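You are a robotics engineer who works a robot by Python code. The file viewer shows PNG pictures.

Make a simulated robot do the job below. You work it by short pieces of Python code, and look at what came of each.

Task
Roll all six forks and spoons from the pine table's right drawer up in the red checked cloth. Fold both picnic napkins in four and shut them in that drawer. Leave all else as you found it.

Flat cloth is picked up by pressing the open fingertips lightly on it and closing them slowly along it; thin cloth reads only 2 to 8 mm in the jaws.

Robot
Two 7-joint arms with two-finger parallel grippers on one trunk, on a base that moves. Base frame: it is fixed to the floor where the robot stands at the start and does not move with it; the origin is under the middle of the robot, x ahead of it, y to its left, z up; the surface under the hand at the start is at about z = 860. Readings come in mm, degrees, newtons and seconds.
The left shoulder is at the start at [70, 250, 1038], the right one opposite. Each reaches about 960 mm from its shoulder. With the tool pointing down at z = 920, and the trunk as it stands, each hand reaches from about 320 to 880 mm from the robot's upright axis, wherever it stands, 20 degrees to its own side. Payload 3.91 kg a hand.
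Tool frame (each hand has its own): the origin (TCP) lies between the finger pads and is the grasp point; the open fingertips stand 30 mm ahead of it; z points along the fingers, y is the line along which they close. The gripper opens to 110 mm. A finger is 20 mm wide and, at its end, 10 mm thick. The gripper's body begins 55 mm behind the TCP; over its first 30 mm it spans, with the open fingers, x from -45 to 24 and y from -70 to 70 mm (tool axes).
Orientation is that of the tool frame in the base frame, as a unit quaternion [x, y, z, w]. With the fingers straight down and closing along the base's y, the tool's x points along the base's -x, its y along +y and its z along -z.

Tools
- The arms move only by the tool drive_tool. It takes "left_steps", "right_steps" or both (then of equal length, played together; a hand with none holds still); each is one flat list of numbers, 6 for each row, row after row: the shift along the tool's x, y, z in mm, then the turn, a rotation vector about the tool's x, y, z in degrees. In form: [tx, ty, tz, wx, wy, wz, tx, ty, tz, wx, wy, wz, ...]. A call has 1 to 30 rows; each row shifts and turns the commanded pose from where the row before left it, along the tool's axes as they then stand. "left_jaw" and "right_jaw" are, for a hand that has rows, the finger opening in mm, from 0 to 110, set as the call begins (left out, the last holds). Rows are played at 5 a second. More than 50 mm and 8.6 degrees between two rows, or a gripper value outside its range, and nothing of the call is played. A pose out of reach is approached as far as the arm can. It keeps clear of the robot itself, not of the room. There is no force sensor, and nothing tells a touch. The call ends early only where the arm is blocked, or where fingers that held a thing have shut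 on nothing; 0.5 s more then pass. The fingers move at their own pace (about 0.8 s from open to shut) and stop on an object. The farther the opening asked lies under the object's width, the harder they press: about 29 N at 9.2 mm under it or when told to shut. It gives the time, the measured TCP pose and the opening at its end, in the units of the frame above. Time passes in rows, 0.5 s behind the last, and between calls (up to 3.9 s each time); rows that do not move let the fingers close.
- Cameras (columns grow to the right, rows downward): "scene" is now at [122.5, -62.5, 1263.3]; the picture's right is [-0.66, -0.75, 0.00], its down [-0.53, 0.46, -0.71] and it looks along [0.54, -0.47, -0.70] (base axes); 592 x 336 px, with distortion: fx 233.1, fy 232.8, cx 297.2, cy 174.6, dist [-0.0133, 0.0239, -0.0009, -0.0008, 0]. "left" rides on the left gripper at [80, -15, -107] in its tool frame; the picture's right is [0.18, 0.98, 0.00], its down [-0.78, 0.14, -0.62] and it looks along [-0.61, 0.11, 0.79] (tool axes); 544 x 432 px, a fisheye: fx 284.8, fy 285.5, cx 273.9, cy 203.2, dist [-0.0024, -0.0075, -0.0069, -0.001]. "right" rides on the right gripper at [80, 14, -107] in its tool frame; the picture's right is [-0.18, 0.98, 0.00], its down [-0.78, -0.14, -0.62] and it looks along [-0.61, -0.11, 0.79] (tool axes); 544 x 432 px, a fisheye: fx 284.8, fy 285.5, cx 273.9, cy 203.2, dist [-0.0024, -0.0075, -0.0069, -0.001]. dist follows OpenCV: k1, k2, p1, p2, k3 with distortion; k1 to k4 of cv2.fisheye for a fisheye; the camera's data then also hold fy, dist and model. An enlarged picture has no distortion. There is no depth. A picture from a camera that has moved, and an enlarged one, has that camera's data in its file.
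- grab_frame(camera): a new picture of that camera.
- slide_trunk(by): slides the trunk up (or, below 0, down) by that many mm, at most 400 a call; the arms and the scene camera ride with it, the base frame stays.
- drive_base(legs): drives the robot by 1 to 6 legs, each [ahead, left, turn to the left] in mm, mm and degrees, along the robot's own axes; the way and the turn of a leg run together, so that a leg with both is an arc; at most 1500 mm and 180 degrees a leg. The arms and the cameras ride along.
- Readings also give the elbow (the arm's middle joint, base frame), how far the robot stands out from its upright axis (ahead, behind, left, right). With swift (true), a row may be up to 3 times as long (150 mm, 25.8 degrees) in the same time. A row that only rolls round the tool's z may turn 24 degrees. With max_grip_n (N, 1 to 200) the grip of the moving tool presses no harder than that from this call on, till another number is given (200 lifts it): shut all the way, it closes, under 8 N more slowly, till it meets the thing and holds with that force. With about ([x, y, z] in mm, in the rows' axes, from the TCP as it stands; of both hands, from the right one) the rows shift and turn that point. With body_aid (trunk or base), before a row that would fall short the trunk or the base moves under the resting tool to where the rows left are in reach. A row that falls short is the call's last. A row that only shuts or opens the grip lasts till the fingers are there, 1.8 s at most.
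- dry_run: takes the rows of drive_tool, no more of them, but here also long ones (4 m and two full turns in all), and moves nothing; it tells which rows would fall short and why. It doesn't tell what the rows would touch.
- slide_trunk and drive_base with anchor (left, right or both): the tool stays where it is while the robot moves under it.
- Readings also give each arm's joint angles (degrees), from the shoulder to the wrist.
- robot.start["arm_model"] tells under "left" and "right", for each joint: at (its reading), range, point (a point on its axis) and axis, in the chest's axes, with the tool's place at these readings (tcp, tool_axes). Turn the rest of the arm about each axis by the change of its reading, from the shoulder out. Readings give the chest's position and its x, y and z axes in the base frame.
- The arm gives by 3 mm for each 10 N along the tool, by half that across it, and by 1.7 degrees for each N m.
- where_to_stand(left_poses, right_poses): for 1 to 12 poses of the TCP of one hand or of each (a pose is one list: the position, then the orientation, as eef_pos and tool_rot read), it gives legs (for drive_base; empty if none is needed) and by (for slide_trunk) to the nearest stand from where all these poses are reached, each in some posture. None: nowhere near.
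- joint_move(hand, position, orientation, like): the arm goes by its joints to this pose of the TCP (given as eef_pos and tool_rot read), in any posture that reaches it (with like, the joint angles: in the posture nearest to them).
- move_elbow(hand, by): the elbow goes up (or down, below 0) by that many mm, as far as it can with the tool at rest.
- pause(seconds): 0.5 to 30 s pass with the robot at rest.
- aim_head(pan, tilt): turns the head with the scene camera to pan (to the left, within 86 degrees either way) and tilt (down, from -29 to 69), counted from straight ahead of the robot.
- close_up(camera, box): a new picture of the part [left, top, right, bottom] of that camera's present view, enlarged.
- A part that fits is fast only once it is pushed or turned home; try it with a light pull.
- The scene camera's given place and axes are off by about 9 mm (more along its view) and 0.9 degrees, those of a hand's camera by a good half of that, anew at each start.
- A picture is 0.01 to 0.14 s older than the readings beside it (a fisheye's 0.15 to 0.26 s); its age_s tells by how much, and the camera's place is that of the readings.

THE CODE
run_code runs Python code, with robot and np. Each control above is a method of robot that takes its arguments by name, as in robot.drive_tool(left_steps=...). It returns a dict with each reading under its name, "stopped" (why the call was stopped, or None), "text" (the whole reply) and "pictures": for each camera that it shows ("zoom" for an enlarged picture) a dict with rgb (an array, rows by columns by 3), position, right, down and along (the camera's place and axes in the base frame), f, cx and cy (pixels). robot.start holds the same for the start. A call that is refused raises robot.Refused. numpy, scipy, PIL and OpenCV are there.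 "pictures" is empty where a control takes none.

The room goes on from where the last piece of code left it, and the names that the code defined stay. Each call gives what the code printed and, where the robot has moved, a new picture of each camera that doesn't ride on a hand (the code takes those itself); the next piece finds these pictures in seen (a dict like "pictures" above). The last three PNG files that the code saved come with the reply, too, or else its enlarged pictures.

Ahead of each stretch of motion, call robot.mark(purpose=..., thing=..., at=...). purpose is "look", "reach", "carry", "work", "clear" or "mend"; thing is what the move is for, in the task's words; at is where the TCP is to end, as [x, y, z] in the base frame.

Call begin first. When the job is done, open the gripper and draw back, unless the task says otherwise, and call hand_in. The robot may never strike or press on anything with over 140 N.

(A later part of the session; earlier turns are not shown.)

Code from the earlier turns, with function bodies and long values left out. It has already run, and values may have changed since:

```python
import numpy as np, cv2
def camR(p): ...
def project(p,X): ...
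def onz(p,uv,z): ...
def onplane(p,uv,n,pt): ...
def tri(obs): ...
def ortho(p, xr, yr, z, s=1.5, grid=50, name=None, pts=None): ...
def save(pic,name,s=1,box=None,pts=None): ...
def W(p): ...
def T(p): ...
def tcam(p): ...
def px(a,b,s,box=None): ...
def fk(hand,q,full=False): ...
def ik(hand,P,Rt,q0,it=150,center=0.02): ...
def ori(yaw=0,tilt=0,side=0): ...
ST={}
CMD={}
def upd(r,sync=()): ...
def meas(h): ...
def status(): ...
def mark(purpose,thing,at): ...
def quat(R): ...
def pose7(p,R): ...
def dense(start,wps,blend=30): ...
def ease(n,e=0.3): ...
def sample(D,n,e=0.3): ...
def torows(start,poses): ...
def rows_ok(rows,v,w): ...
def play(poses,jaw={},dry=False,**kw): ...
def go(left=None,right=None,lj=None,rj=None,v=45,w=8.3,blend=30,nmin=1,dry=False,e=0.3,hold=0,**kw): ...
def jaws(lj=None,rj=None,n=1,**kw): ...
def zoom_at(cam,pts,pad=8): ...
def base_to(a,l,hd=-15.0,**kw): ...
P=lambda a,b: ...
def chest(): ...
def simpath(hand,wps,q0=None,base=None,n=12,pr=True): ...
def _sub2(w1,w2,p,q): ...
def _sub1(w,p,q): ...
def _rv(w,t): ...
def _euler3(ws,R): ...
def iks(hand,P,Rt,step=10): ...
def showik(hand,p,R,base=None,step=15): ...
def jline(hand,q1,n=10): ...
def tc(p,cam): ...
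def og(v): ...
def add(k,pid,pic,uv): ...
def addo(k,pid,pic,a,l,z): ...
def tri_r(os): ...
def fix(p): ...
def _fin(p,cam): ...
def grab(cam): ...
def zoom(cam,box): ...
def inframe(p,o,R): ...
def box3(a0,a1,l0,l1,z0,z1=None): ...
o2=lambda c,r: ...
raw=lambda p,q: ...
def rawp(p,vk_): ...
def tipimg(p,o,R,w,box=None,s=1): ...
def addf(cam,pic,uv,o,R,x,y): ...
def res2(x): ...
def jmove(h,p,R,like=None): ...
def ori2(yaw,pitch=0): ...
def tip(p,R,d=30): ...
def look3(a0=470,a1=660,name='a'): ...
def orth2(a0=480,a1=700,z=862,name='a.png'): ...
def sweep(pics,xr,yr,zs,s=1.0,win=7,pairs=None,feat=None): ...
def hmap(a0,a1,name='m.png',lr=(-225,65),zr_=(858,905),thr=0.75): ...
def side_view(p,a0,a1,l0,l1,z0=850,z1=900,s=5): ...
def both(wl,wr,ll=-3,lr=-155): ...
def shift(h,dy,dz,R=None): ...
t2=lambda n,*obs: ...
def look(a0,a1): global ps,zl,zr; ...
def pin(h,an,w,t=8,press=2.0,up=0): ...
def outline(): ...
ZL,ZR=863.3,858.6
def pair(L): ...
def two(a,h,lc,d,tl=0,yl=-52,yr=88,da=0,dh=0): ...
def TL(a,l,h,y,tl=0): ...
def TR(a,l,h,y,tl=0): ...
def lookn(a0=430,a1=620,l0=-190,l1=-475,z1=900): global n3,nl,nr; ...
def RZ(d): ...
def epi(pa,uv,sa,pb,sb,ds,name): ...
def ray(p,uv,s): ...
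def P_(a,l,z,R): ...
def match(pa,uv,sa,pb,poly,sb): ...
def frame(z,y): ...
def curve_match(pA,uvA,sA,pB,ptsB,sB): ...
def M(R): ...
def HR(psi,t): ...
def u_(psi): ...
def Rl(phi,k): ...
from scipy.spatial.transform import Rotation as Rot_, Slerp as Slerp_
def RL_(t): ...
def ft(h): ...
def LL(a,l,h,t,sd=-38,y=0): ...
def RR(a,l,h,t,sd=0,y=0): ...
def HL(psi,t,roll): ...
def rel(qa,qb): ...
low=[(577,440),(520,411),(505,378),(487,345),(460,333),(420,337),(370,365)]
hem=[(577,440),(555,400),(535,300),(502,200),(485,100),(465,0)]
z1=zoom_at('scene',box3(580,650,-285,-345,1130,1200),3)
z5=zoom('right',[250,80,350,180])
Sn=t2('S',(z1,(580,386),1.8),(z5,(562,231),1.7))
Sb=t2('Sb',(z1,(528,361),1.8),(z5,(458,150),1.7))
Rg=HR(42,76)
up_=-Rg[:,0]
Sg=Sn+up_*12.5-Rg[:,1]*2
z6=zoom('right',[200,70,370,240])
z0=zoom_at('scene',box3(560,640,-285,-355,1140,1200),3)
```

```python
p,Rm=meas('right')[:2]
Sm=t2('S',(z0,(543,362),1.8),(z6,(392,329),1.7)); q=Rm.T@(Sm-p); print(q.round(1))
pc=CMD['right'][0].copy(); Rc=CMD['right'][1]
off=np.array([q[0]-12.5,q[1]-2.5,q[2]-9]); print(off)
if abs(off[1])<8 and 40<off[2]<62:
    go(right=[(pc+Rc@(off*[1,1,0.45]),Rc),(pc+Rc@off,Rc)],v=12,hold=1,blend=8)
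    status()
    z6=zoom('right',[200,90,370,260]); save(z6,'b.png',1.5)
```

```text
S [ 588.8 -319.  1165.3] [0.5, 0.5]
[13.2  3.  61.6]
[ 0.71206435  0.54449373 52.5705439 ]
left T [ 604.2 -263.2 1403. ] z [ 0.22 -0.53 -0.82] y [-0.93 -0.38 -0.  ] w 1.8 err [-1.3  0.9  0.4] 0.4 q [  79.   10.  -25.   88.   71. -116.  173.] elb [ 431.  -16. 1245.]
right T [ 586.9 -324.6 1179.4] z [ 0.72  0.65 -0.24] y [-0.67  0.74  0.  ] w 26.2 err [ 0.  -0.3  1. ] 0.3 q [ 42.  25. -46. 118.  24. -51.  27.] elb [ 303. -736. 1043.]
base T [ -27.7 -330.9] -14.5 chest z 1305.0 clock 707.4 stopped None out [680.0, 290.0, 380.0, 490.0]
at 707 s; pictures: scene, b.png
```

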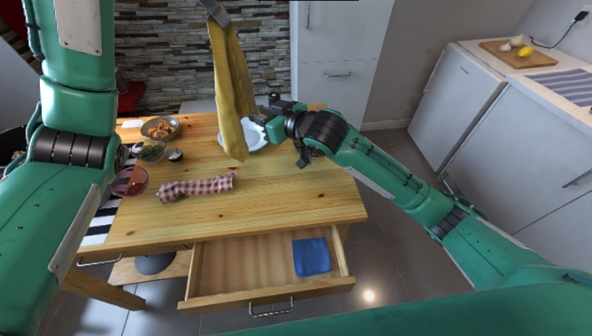

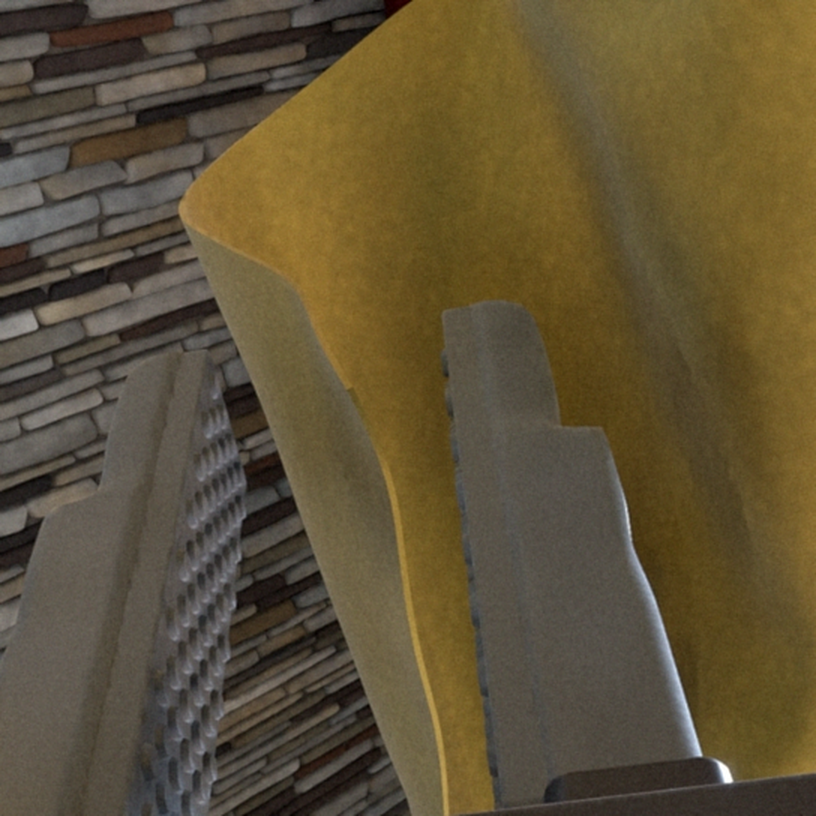

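```python
jaws(rj=0,max_grip_n=20)
print(ST['right_width'])
fl,fr=ft('left'),ft('right'); print(fl,fr,np.linalg.norm(fl-fr))
sl=Slerp_([0,1],Rot_.from_matrix([CMD['left'][1],ori(90,0,-70)])); sr=Slerp_([0,1],Rot_.from_matrix([CMD['right'][1],ori(90,0,0)]))
Lp=[];Rp=[]
for s,D,m in [(0.15,196,(590,-298,1270)),(0.35,190,(545,-306,1258)),(0.55,190,(490,-314,1240)),(0.75,194,(440,-320,1218)),(0.9,198,(410,-323,1200)),(1,204,(398,-324,1192))]:
    th=np.radians(7+80*s); u=np.array([0,np.sin(th),np.cos(th)])
    Lp.append(P_(*(np.array(m)+u*D/2),sl(s).as_matrix())); Rp.append(P_(*(np.array(m)-u*D/2),sr(s).as_matrix()))
if ST['right_width']>1:
    go(left=Lp,right=Rp,dry=True,v=30,w=7)
```

```text
1.8
[ 612. -280. 1378.] [ 608.52053503 -304.75654493 1171.14815963] 208.35709025311866
DRY every row is in reach
at 709 s; pictures: scene
```

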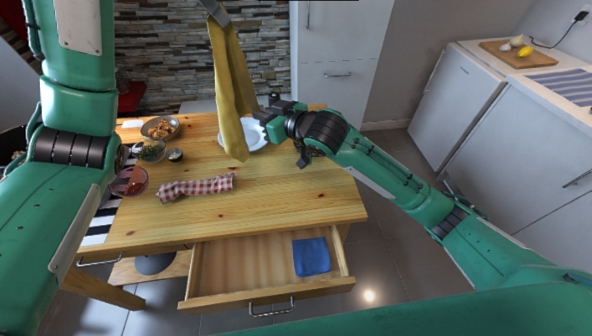

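```python
mark('mend','yellow napkin (spread it by two corners)',Rp[-1][0])
go(left=Lp,right=Rp,v=32,w=7,hold=2)
status()
z0=zoom_at('scene',box3(380,440,-170,-470,940,1220),6); save(z0,'a.png',1.8)
```

```text
left T [ 396.6 -193.8 1207.6] z [ 0.   -0.94 -0.34] y [-1. -0.  0.] w 1.8 err [-1.4  0.2  0. ] 0.1 q [ 23.  30.  -5. 130. 101. -85. 150.] elb [191. 119. 994.]
right T [ 397.7 -426.  1217.6] z [ 0.  0. -1.] y [-1. -0. -0.] w 1.8 err [-0.3 -0.1  0.9] 0.2 q [  93.   34.  -76.  124.  101. -102.    2.] elb [ 385. -788. 1331.]
base T [ -27.7 -330.9] -14.5 chest z 1305.7 clock 713.1 stopped None out [490.0, 290.0, 530.0, 540.0]
at 714 s; pictures: scene, a.png
```

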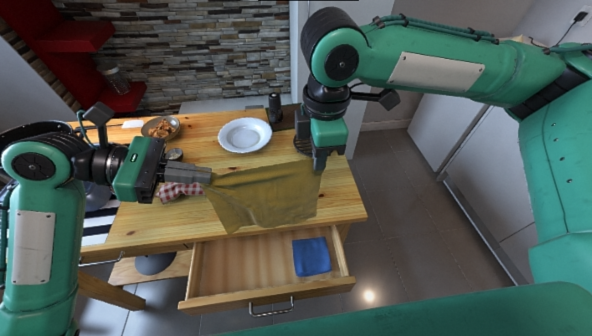

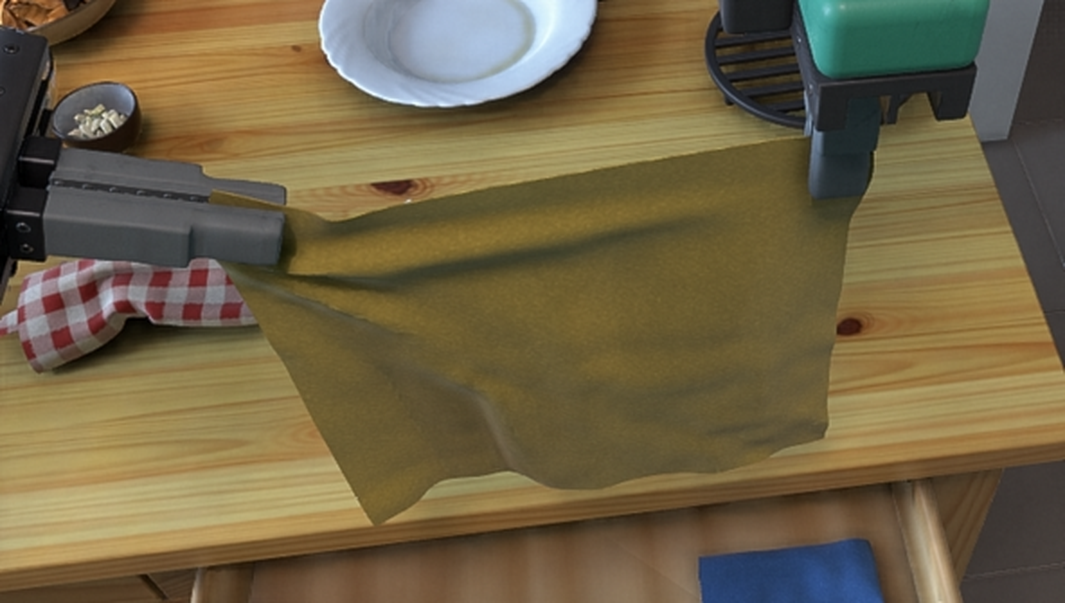

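```python
keep={h:(CMD[h][0].copy(),CMD[h][1].copy()) for h in CMD}
mark('mend','left arm (elbow up, clear of the drawer)',CMD['left'][0])
upd(robot.move_elbow(hand='left',by=230),sync=('left',))
status()
mark('work','yellow napkin (lower it in front of the table edge)',CMD['right'][0]-[0,0,140])
upd(robot.slide_trunk(by=-140),sync=('left','right'))
status()
def L2(a,l,h,t,sd=-72,y=0): return P_(a,l,ZL+h,RZ(y)@RL_(t)@ori(90,0,sd))
way=[(430,166,-3),(472,140,-7),(555,102,-10),(636,76,-12)]
Lp=[L2(a+3,-226,h+8,t) for a,h,t in way]; Rp=[RR(a,-430,h,t*1.6) for a,h,t in way]
go(left=Lp,right=Rp,dry=True,v=20,w=6)
s=grab('scene'); print('red bowl',onz(s,(76,152),915).round(),onz(s,(125,148),915).round(),onz(s,(100,138),915).round(),onz(s,(102,168),915).round())
```

```text
left T [ 397.2 -192.9 1208. ] z [-0.   -0.94 -0.34] y [-1. -0.  0.] w 1.8 err [0. 0. 0.] 0.0 q [ 58.  68. -59. 130. 130. -42. 128.] elb [ 182.  286. 1227.]
right T [ 397.7 -425.5 1217.8] z [ 0.  0. -1.] y [-1. -0. -0.] w 1.8 err [-0.3  0.4  1.1] 0.1 q [  93.   34.  -76.  124.  101. -102.    2.] elb [ 385. -788. 1330.]
base T [ -27.7 -330.9] -14.5 chest z 1305.0 clock 716.1 stopped None out [490.0, 290.0, 700.0, 530.0]
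left T [ 396.7 -193.1 1068.4] z [-0.   -0.94 -0.34] y [-1. -0.  0.] w 1.8 err [0. 0. 0.] 0.0 q [ 58.  68. -59. 130. 130. -42. 128.] elb [ 181.  285. 1088.]
right T [ 397.4 -424.8 1078.3] z [ 0.  0. -1.] y [-1. -0. -0.] w 1.8 err [0. 0. 0.] 0.0 q [  93.   34.  -75.  124.  101. -102.    2.] elb [ 386. -787. 1188.]
base T [ -27.7 -330.9] -14.5 chest z 1167.0 clock 718.6 stopped None out [490.0, 290.0, 700.0, 530.0]
DRY every row is in reach
red bowl [655. 213. 915.] [656.  86. 915.] [710. 173. 915.] [582. 120. 915.]
at 719 s; pictures: scene
```

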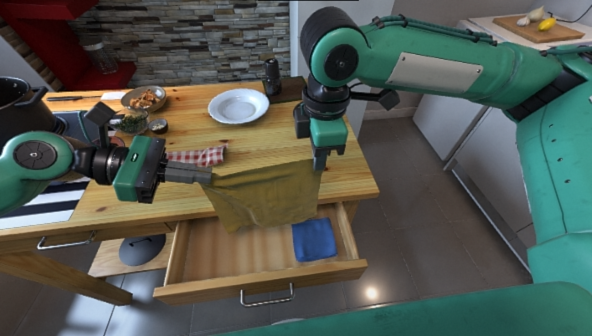

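```python
mark('work','yellow napkin (lay it over the table)',Rp[-1][0])
go(left=Lp[:3],right=Rp[:3],v=20,w=6,e=0.15)
el=T(np.array(ST['left_elbow'])); print(el.round())
if el[2]>980:
    go(left=Lp[3:],right=Rp[3:],v=20,w=6,hold=2)
status()
z0=zoom_at('scene',box3(425,650,-180,-475,850,930),6); save(z0,'a.png',1.8)
l=grab('left'); r=grab('right'); save(l,'l.png',1.5); save(r,'r.png',1.5)
```

```text
[ 274.  210. 1024.]
left T [ 641.9 -197.6  956.9] z [-0.07 -0.95 -0.31] y [-0.98  0.    0.2 ] w 1.8 err [ 1.  -0.1  0.5] 0.4 q [ 60.  39. -62.  76. 135. -65. 113.] elb [ 323.  157. 1012.]
right T [ 645.9 -431.   962.1] z [-0.33  0.   -0.95] y [-0.95 -0.    0.33] w 1.8 err [-0.  -1.  -0.8] 0.2 q [  86.   18.  -86.   63.   99. -104.  -42.] elb [ 430. -683. 1140.]
base T [ -27.7 -330.9] -14.5 chest z 1164.2 clock 723.3 stopped None out [800.0, 290.0, 570.0, 430.0]
at 723 s; pictures: scene, a.png, l.png, r.png
```

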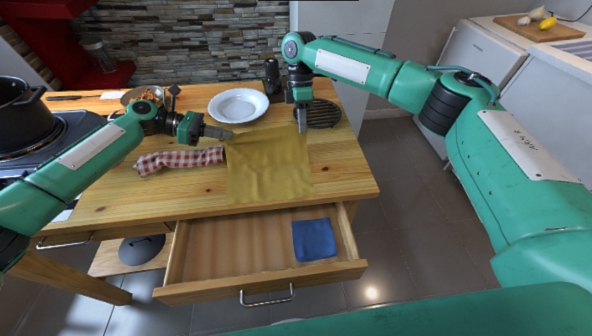

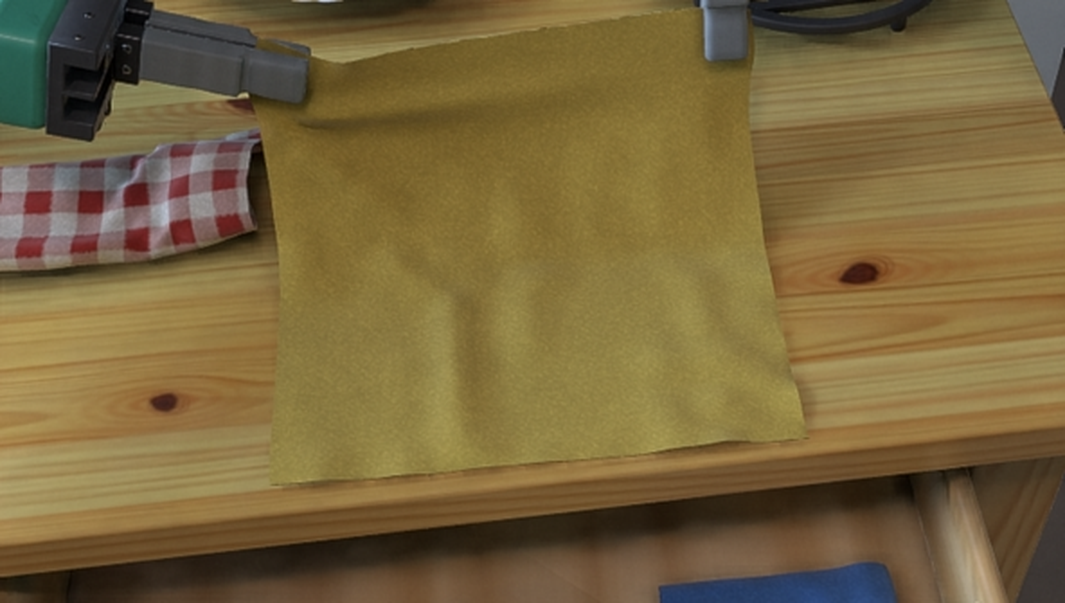

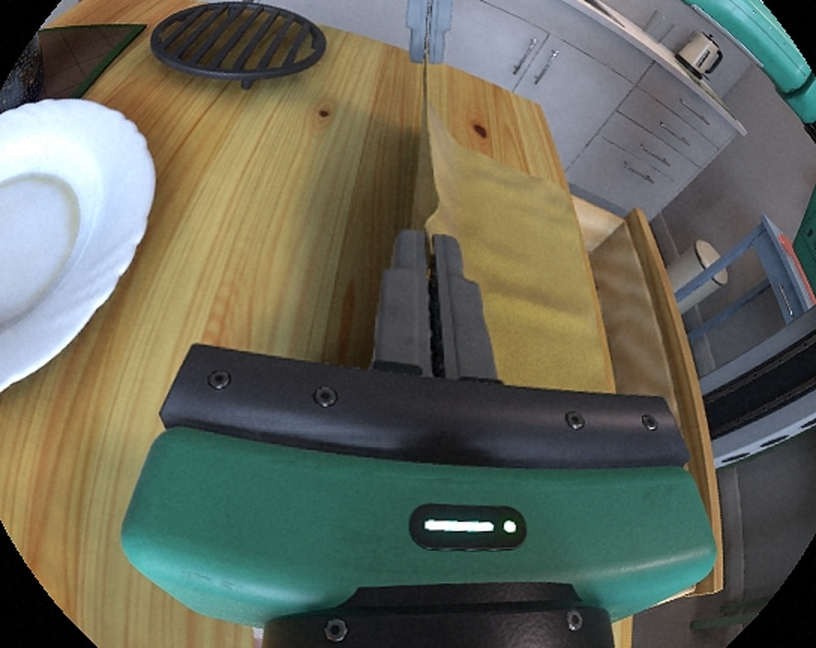

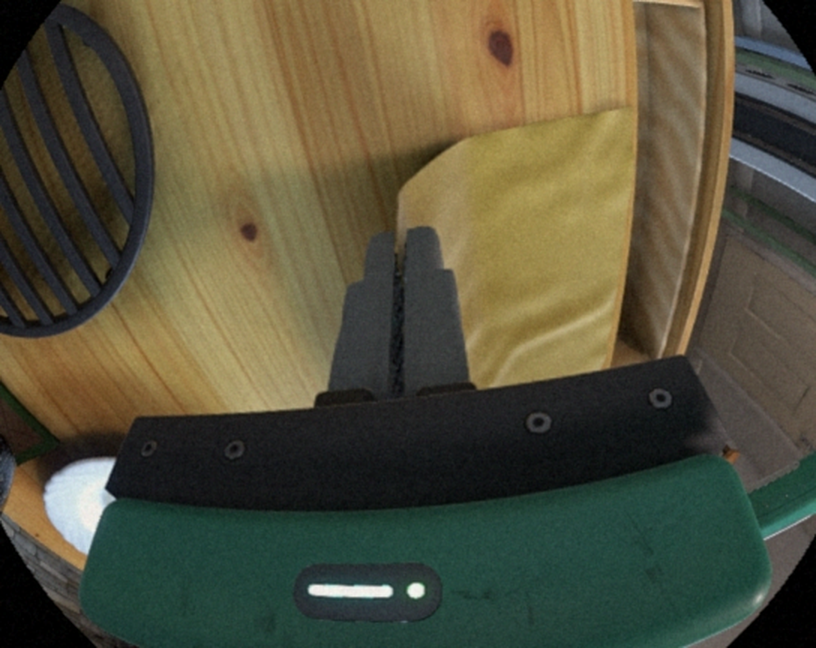

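```python
cl=onz(z0,px(272,485,1.8),860); cr=onz(z0,px(807,438,1.8),861); cr2=onz(r,px(631,108,1.5),860)
print(cl.round(1),cr.round(1),cr2.round(1),onz(z0,px(282,300,1.8),862).round(1),onz(z0,px(767,262,1.8),862).round(1))
aL=cl[0]+1+14; lL=cl[1]-26; aR=cr2[0]+21; lR=cr2[1]+13
print(aL,lL,aR,lR,lL-lR)
Lp=[L2(595,-228,88,2,-70),L2(534,(lL-228)/2,74,22,-65),L2(aL+17,lL,43,39,-59),L2(aL,lL,21,46,-56)]
Rp=[RR(594,-431,82,2),RR(532,(lR-431)/2,68,24),RR(aR+14,lR,37,42),RR(aR,lR,15,50)]
go(left=Lp,right=Rp,dry=True,v=20,w=6)
```

```text
[ 459.5 -202.7  860. ] [ 453.5 -443.9  861. ] [ 454.3 -441.6  860. ] [ 566.4 -201.4  862. ] [ 561.1 -443.   862. ]
474.538666781783 -228.70111127932503 475.3454587732056 -428.6115038643717 199.91039258504665
DRY every row is in reach
at 723 s; pictures: scene
```

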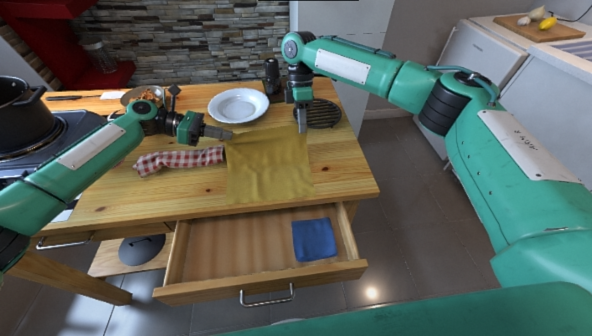

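```python
mark('work','yellow napkin (first fold)',Rp[-1][0])
go(left=Lp,right=Rp,v=20,w=6,hold=2)
status()
z0=zoom_at('scene',box3(425,600,-170,-470,850,900),6); save(z0,'a.png',1.8)
zl=zoom('left',[150,20,400,240]); save(zl,'b.png',1.5)
zr=zoom('right',[160,40,390,240]); save(zr,'c.png',1.5)
```

```text
left T [ 464.1 -205.1  895.1] z [ 0.41 -0.83 -0.39] y [-0.69 -0.   -0.72] w 1.8 err [ 1.6 -1.2 -0.9] 0.2 q [ 43.  61. -70. 124.  72. -17. 116.] elb [ 186.  261. 1018.]
right T [ 453.1 -430.9  891.4] z [ 0.77 -0.   -0.64] y [-0.64 -0.   -0.77] w 1.8 err [ 0.7 -2.3 -1.5] 0.1 q [  77.   34. -108.  134.   17.  -95.   17.] elb [ 376. -787. 1085.]
base T [ -27.7 -330.9] -14.5 chest z 1165.4 clock 727.9 stopped None out [520.0, 290.0, 670.0, 540.0]
at 728 s; pictures: scene, a.png, b.png, c.png
```

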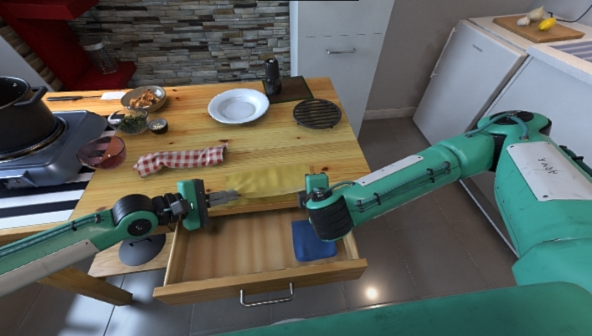

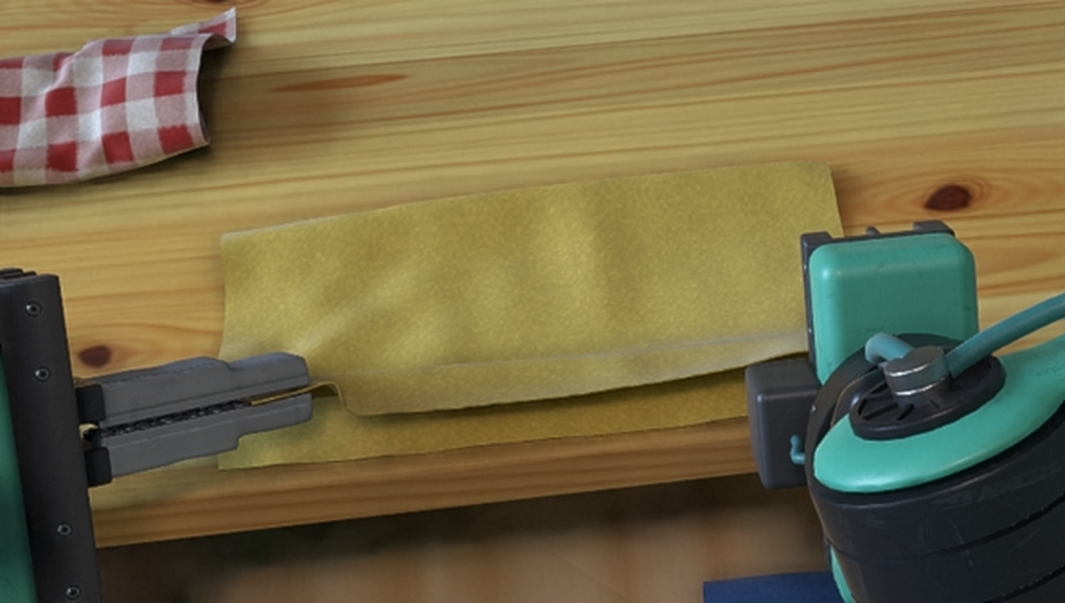

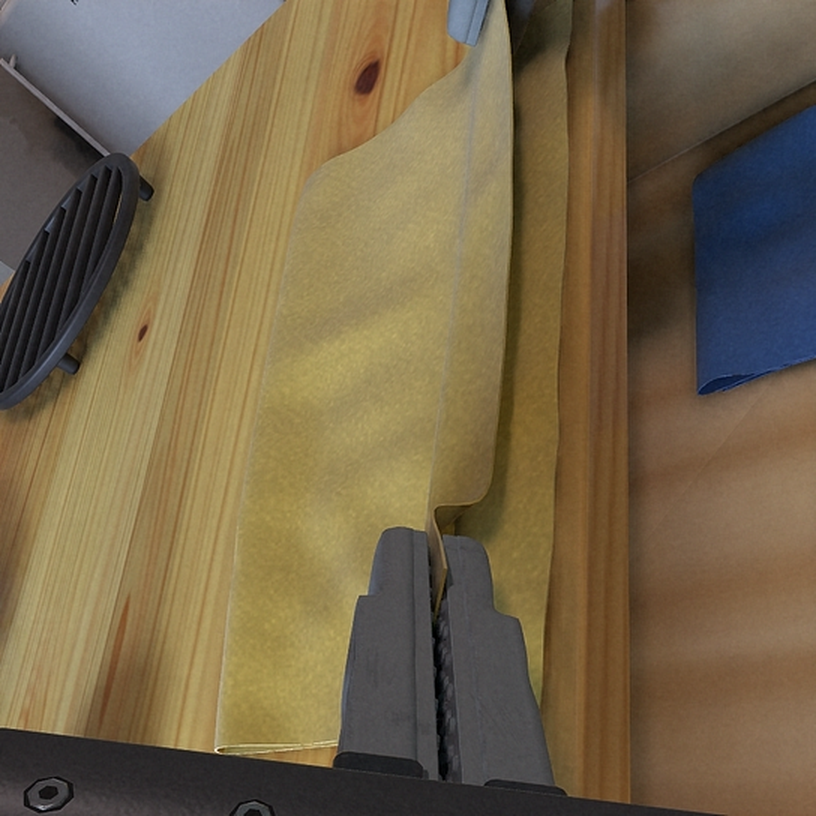

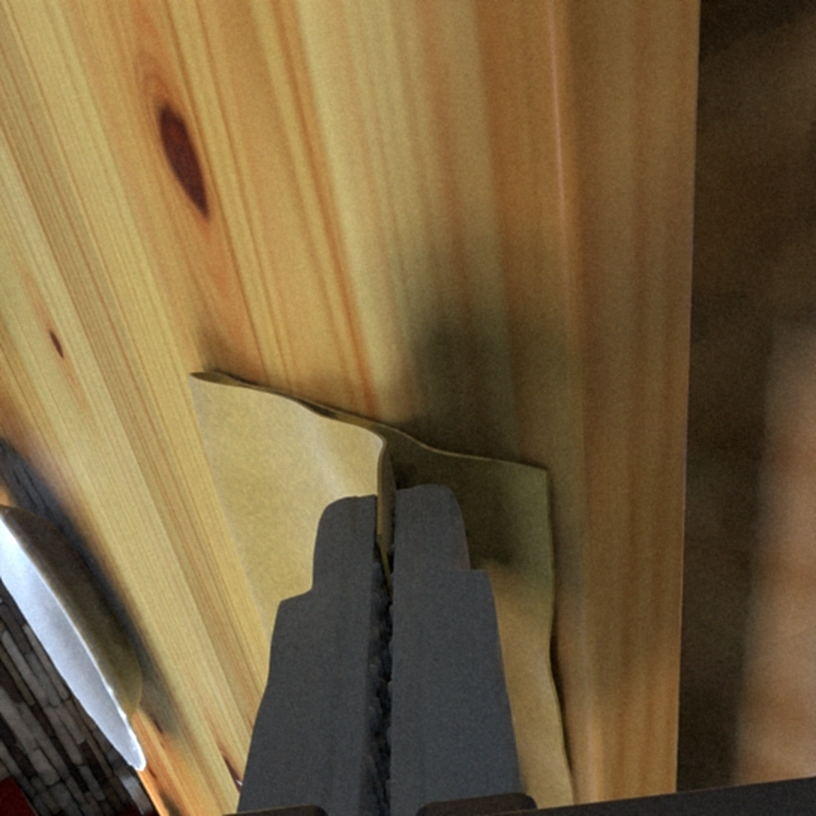

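```python
mark('clear','yellow napkin (first fold)',RR(460,-470,75,28)[0])
jaws(lj=14,rj=14)
Lp=[L2(aL-7,lL+24,25,46,-58),L2(aL-22,lL+70,48,40,-62),L2(425,-70,95,22,-70)]
Rp=[RR(aR-9,lR-19,17,50),RR(aR-19,lR-46,27,46),RR(472,-465,75,28,0,-15)]
go(left=Lp,right=Rp,v=26,w=7,hold=1)
status()
z0=zoom_at('scene',box3(425,600,-170,-470,850,900),6); save(z0,'a.png',1.8)
l=grab('left'); r=grab('right'); save(l,'l.png',1.8); save(r,'r.png',1.8)
```

```text
left T [421.8 -42.2 967.1] z [ 0.13 -0.94 -0.32] y [-0.93 -0.   -0.38] w 13.8 err [ 0.6 -0.4 -0.7] 0.2 q [ 32.  83. -50. 117. 153. -47.  65.] elb [  82.  314. 1118.]
right T [ 459.5 -463.3  959. ] z [ 0.45 -0.13 -0.88] y [-0.85  0.23 -0.47] w 13.8 err [ 1.1 -1.9 -1.1] 0.3 q [ 86.  38. -92. 131.  57. -97.  17.] elb [ 370. -811. 1139.]
base T [ -27.7 -330.9] -14.5 chest z 1164.4 clock 731.1 stopped None out [520.0, 290.0, 720.0, 550.0]
at 731 s; pictures: scene, a.png, l.png, r.png
```

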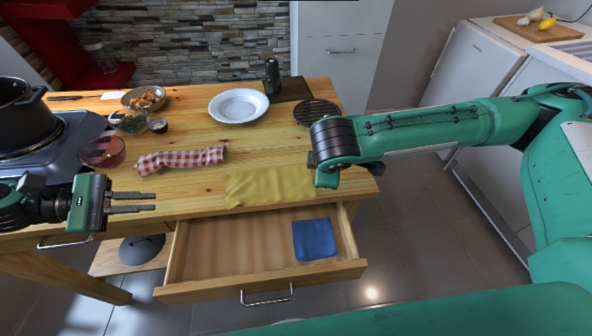

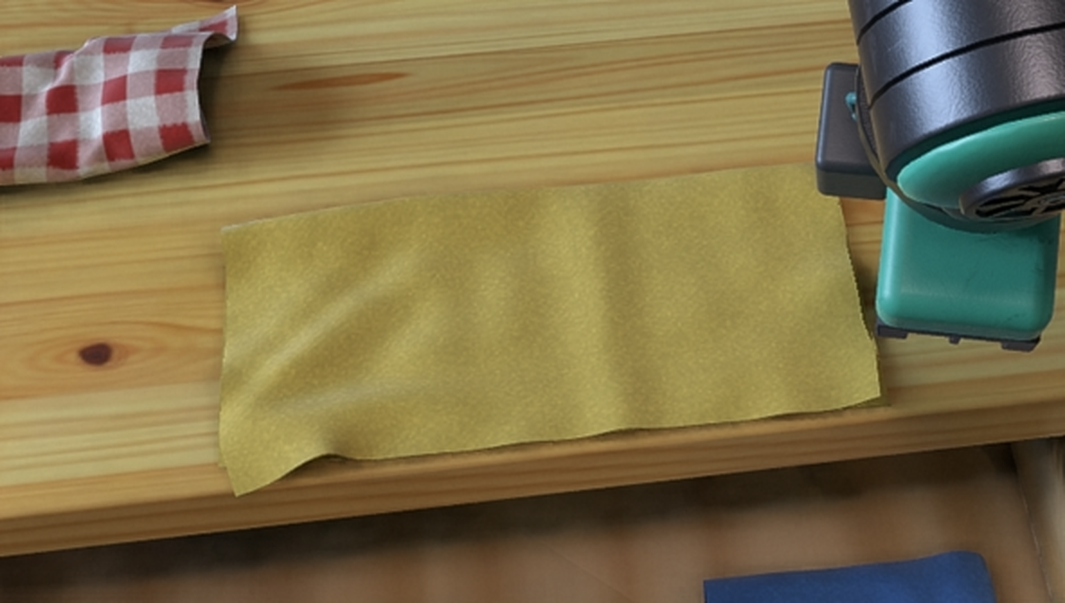

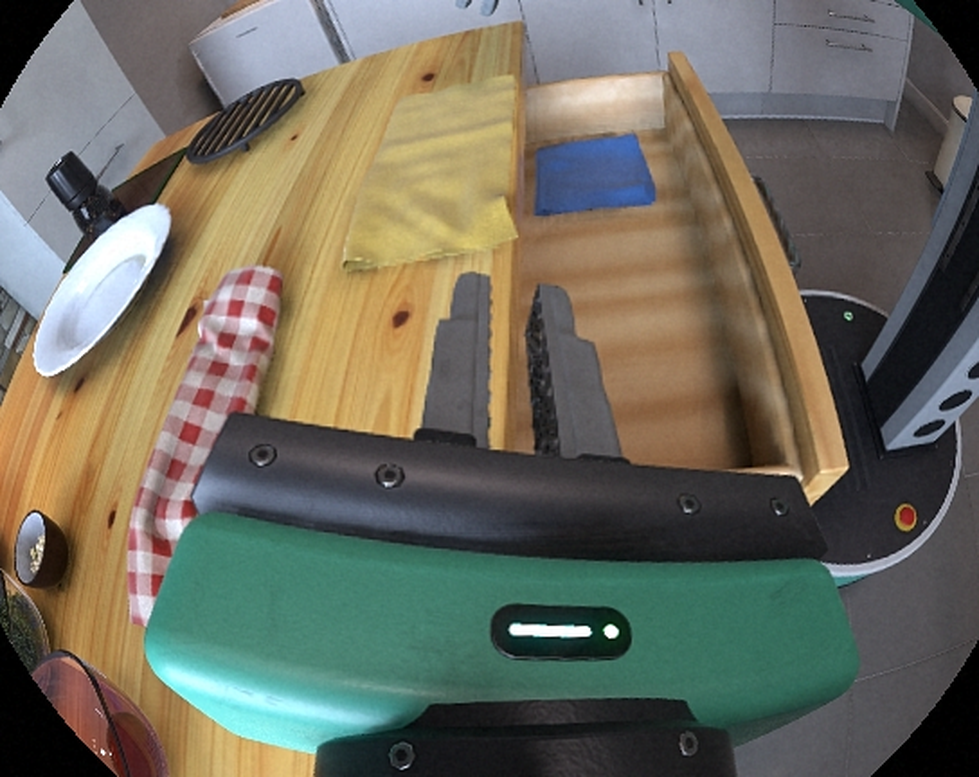

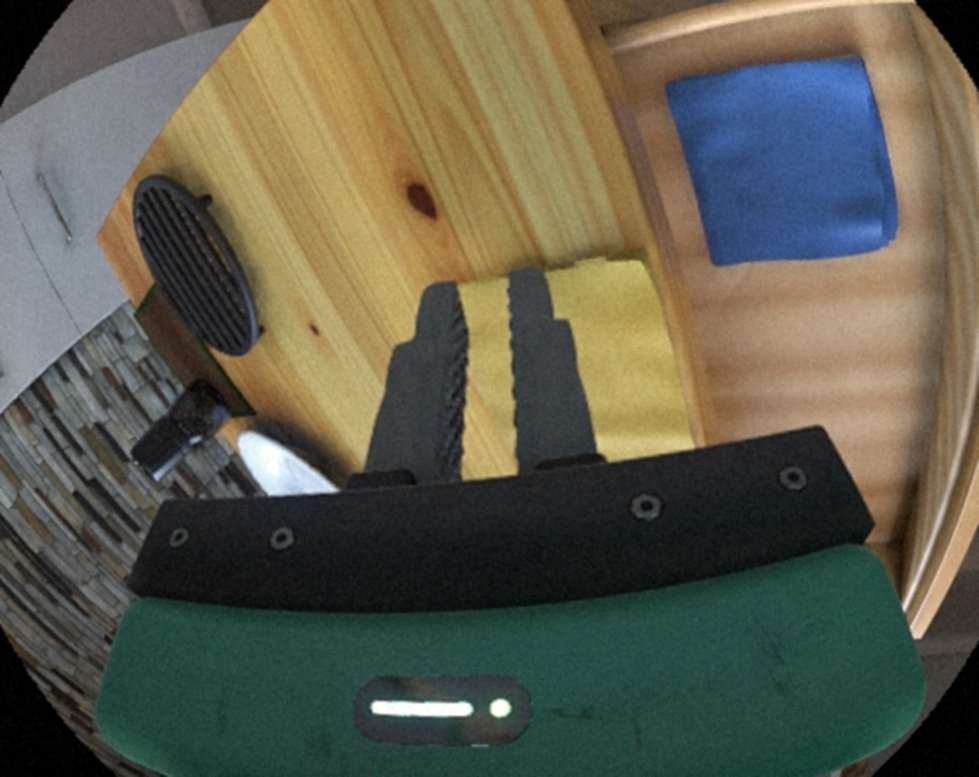

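```python
CMD['right']=(CMD['right'][0]+np.array([2.1,-1.7,-1.7]),CMD['right'][1])
C=[onz(z0,px(u,v,1.8),z) for u,v,z in [(220,467,860),(885,403,860),(832,164,862),(222,231,865)]]
print(np.round(C,1)); cen=np.mean(C,0); ax=(C[0]+C[3]-C[1]-C[2]); ang=np.degrees(np.arctan2(-ax[0],ax[1])); print(cen,ang,np.linalg.norm(ax)/2)
ca,cl_=cen[0]-2,cen[1]+1
mark('reach','yellow napkin (middle of the folded strip)',TR(ca,cl_,0,ang)[0])
go(right=[TR(ca-10,cl_-60,70,40,10),TR(ca,cl_-6,35,ang+4),TR(ca,cl_,5,ang)],rj=110,v=40,w=8.3)
print('free err',(meas('right')[0]-CMD['right'][0]).round(1))
go(right=[TR(ca,cl_,-0.8,ang)],v=4,hold=1)
status()
r=grab('right'); save(r,'r.png',1.6)
```

```text
[[ 455.  -200.1  860. ]
 [ 452.  -443.7  860. ]
 [ 571.4 -443.2  862. ]
 [ 563.6 -195.   865. ]]
[ 510.48478993 -320.50394227  861.75      ] 0.5595379676979941 245.86099454365524
free err [-0.6 -0.1 -0.1]
left T [421.7 -42.2 967. ] z [ 0.13 -0.94 -0.32] y [-0.93 -0.   -0.38] w 13.8 err [ 0.5 -0.4 -0.8] 0.2 q [ 32.  83. -51. 117. 153. -47.  65.] elb [  83.  314. 1119.]
right T [ 507.5 -319.3  889.5] z [-0. -0. -1.] y [-0.01  1.   -0.  ] w 109.4 err [-0.9  0.2  1.7] 0.2 q [ 72.  17. -81.  98.  73. -96.  78.] elb [ 414. -678. 1049.]
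base T [ -27.7 -330.9] -14.5 chest z 1164.8 clock 734.9 stopped None out [580.0, 290.0, 720.0, 420.0]
at 735 s; pictures: scene, r.png
```

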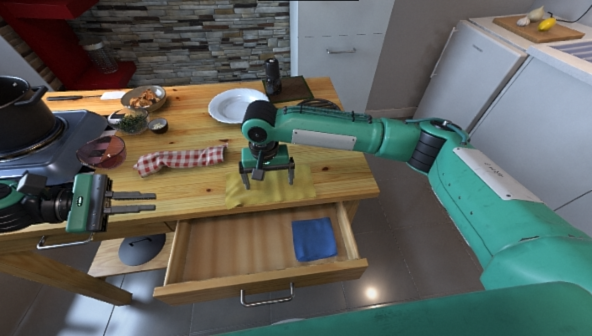

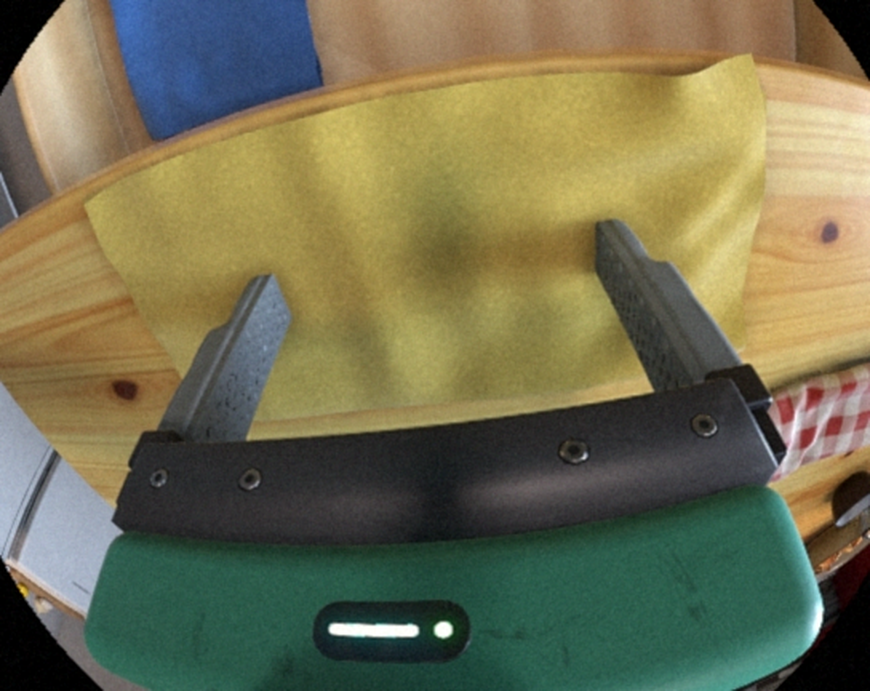

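```python
pts=[TR(530,-326,-0.8,8),TR(555,-330,-0.8,35),TR(562,-330,-0.8,63),TR(552,-328,-0.8,85),TR(542,-328,-0.8,97)]
mark('work','yellow napkin (turn the strip end-on)',pts[-1][0])
go(right=pts,v=14,w=6,hold=1)
status()
za=zoom_at('scene',box3(410,680,-240,-420,840,875),4); save(za,'a.png',1.8)
zl=zoom_at('left',box3(410,560,-265,-400,835,880),6); save(zl,'b.png',1.6)
r=grab('right'); save(r,'r.png',1.6)
```

```text
left T [421.8 -42.3 966.9] z [ 0.13 -0.94 -0.32] y [-0.93 -0.   -0.38] w 13.8 err [ 0.7 -0.5 -0.9] 0.2 q [ 32.  83. -51. 117. 153. -47.  65.] elb [  83.  314. 1119.]
right T [ 541.3 -327.7  889.3] z [-0.01  0.   -1.  ] y [-0.99 -0.12  0.01] w 109.4 err [-0.7  0.3  1.5] 0.5 q [ 77.  18. -86.  92.  78. -90. -22.] elb [ 422. -681. 1082.]
base T [ -27.7 -330.9] -14.5 chest z 1164.9 clock 739.4 stopped None out [640.0, 290.0, 720.0, 420.0]
at 739 s; pictures: scene, a.png, b.png, r.png
```

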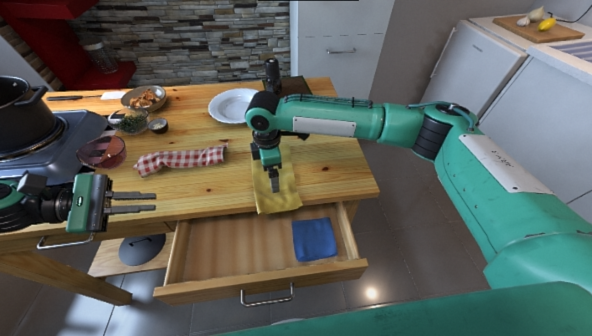

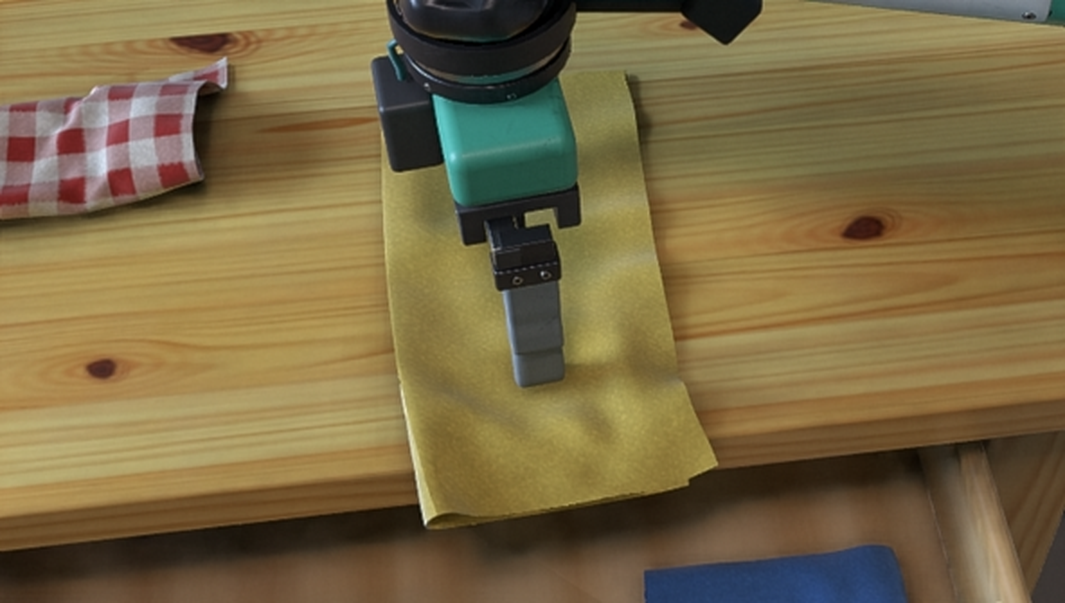

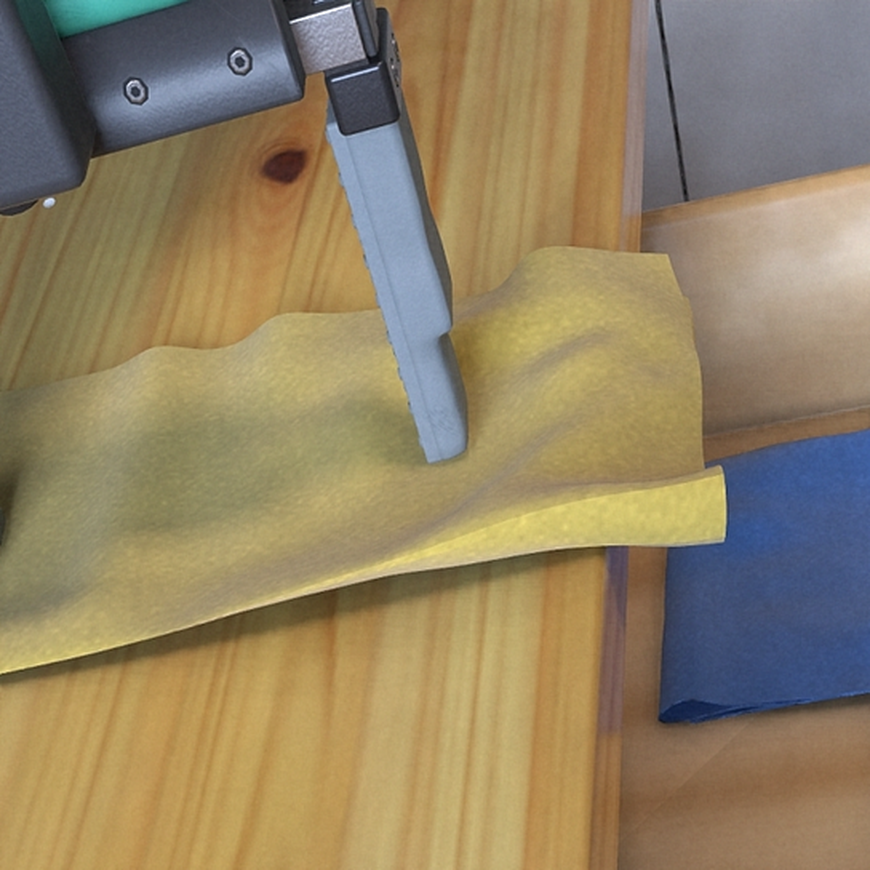

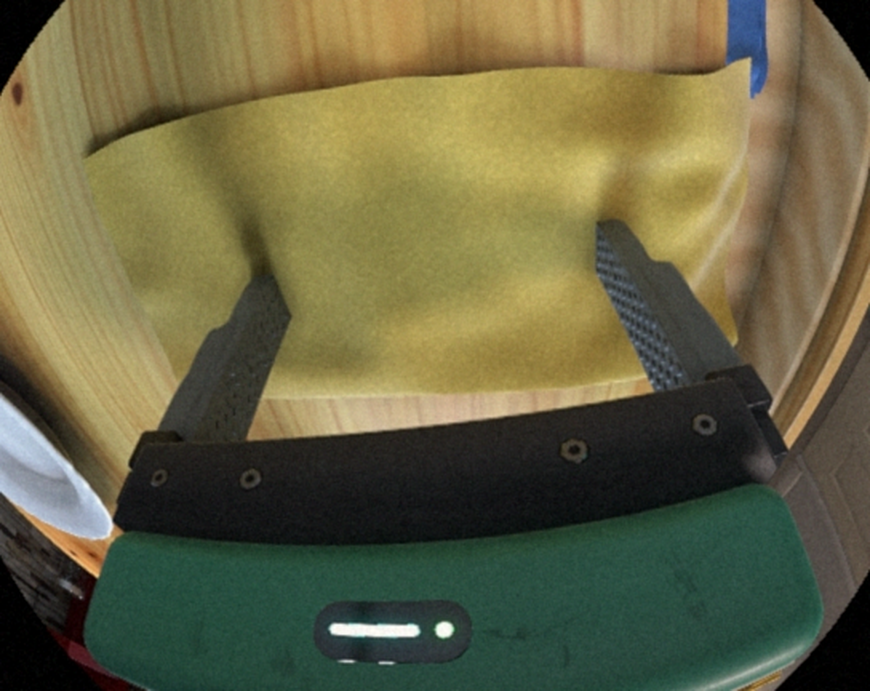

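```python
NL=t2('NL',(za,(425,522),1.8),(zl,(726,505),1.6)); NR=t2('NR',(za,(717,467),1.8),(zl,(668,255),1.6)); NR2=t2('NR2',(za,(690,485),1.8),(zl,(690,300),1.6))
NRr=t2('NRr',(za,(717,467),1.8),(r,(750,58),1.6))
print(onz(za,px(627,71,1.8),862).round(1),onz(za,px(382,150,1.8),862).round(1),onz(za,px(397,360,1.8),862).round(1),onz(za,px(660,270,1.8),862).round(1))
print(curve_match(za,(560,508),1.8,zl,[(703,465),(703,400),(695,340),(690,300)],1.6))
```

```text
NL [ 420.8 -285.8  863.4] [2.8, 2.8]
NR [ 436.2 -404.2  856.1] [3.0, 3.0]
NR2 [ 431.8 -392.5  850.4] [2.3, 2.3]
NRr [ 433.9 -404.   854.2] [0.3, 0.3]
[ 665.3 -391.7  862. ] [ 625.2 -269.5  862. ] [ 499.2 -275.1  862. ] [ 534.6 -392.4  862. ]
(np.float64(0.8), array([ 431.16853627, -338.21295096,  840.8804652 ]), array([703., 465.]))
at 739 s; pictures: none, as the robot has not moved
```

```python
lc=-338; Rg=RZ(2)@ori(90,62)
mark('reach','yellow napkin (short end of the strip)',P_(445,lc,868,Rg)[0])
go(right=[TR(538,-328,18,96,2)],v=20)
go(right=[TR(490,-331,50,95,18),TR(435,-337,42,92,44),P_(419,lc-1,872,RZ(2)@ori(90,59)),P_(423,lc-1,850,Rg)],rj=46,v=35,w=8.3,blend=15)
go(right=[P_(449,lc,849,Rg)],v=12,hold=1)
status()
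zr=zoom('right',[160,60,390,260]); save(zr,'c.png',1.5)
zl=zoom_at('left',box3(400,470,-275,-400,830,880),6); save(zl,'b.png',1.5)
```

```text
left T [421.9 -42.1 966.8] z [ 0.13 -0.94 -0.32] y [-0.93 -0.   -0.38] w 13.8 err [ 0.7 -0.3 -1. ] 0.2 q [ 32.  83. -51. 117. 153. -47.  65.] elb [  83.  314. 1119.]
right T [ 421.6 -338.9  863.8] z [ 0.88  0.03 -0.47] y [-0.47 -0.02 -0.88] w 46.4 err [-0.9 -0.   0.7] 0.2 q [  77.   13. -119.  127.    6. -107.   30.] elb [ 425. -652. 1069.]
base T [ -27.7 -330.9] -14.5 chest z 1166.0 clock 743.4 stopped None out [540.0, 290.0, 720.0, 400.0]
at 743 s; pictures: scene, c.png, b.png
```

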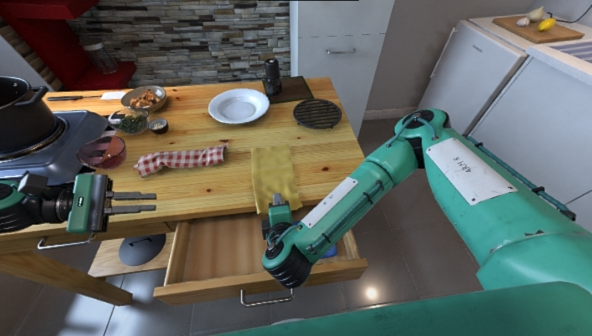

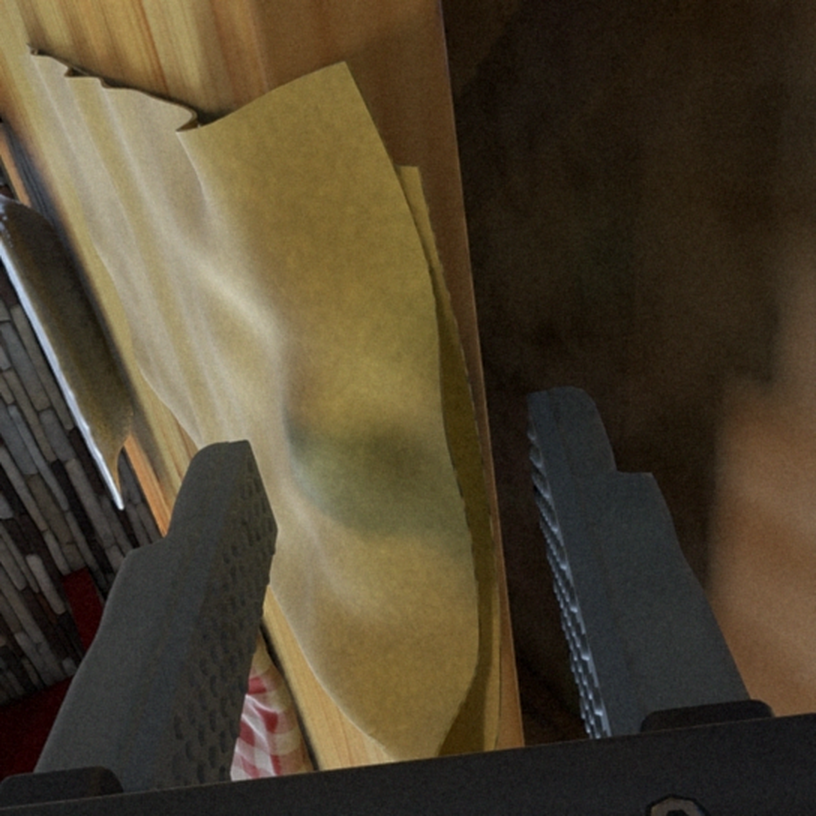

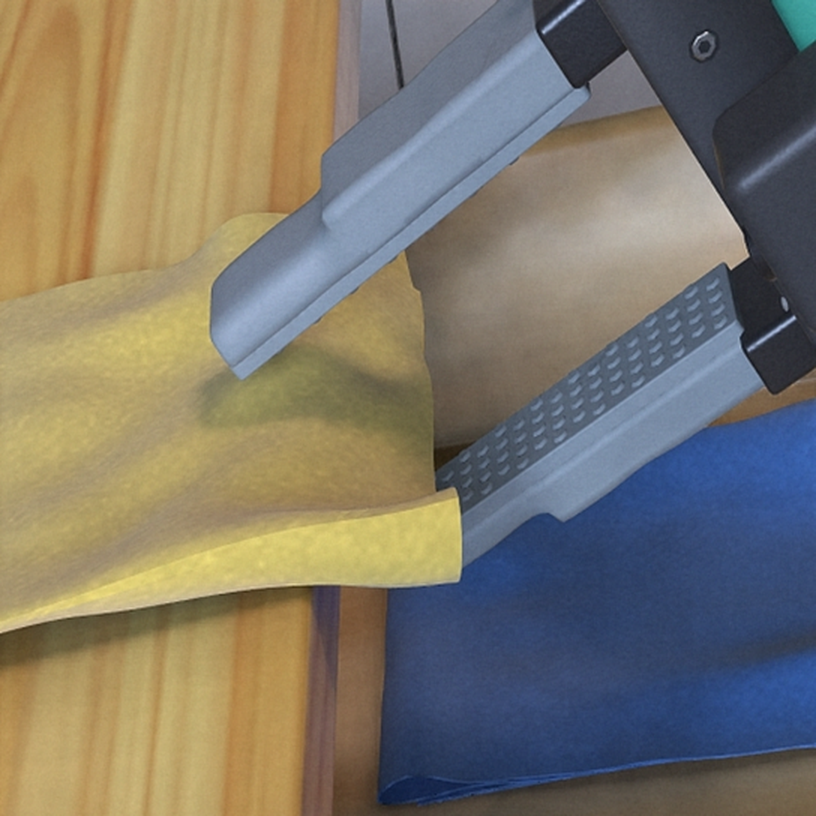

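```python
go(right=[P_(449,lc,860,Rg),P_(448,lc,868,Rg)],v=8,blend=4)
go(right=[P_(446.5,lc,870,Rg)],rj=0,max_grip_n=7,v=1,hold=3)
jaws(rj=0,max_grip_n=22)
print(ST['right_width'])
zr0=zoom('right',[160,60,390,260]); save(zr0,'a.png',1.3)
if 2.05<ST['right_width']<2.45:
    pts=[TR(432,lc,45,92,52),TR(406,lc,85,91,38),TR(378,lc,106,90,23)]
    mark('work','yellow napkin (second fold, lift the end)',pts[-1][0])
    go(right=pts,v=16,w=6,hold=2)
status()
zr=zoom('right',[110,30,370,260]); save(zr,'c.png',1.7)
zl=zoom_at('left',box3(380,580,-275,-400,850,960),6); save(zl,'b.png',1.5)
```

```text
2.2
left T [422.  -42.1 966.8] z [ 0.13 -0.94 -0.32] y [-0.93 -0.   -0.38] w 13.8 err [ 0.8 -0.3 -1. ] 0.2 q [ 33.  83. -51. 117. 153. -47.  65.] elb [  83.  314. 1120.]
right T [ 365.3 -337.6  992.6] z [ 0.39 -0.01 -0.92] y [-0.92  0.   -0.39] w 2.2 err [-0.9  0.4  0.4] 0.3 q [ 92.  18. -91. 133.  70. -98.  25.] elb [ 431. -681. 1180.]
base T [ -27.7 -330.9] -14.5 chest z 1167.5 clock 752.5 stopped None out [530.0, 290.0, 720.0, 420.0]
at 753 s; pictures: scene, a.png, c.png, b.png
```

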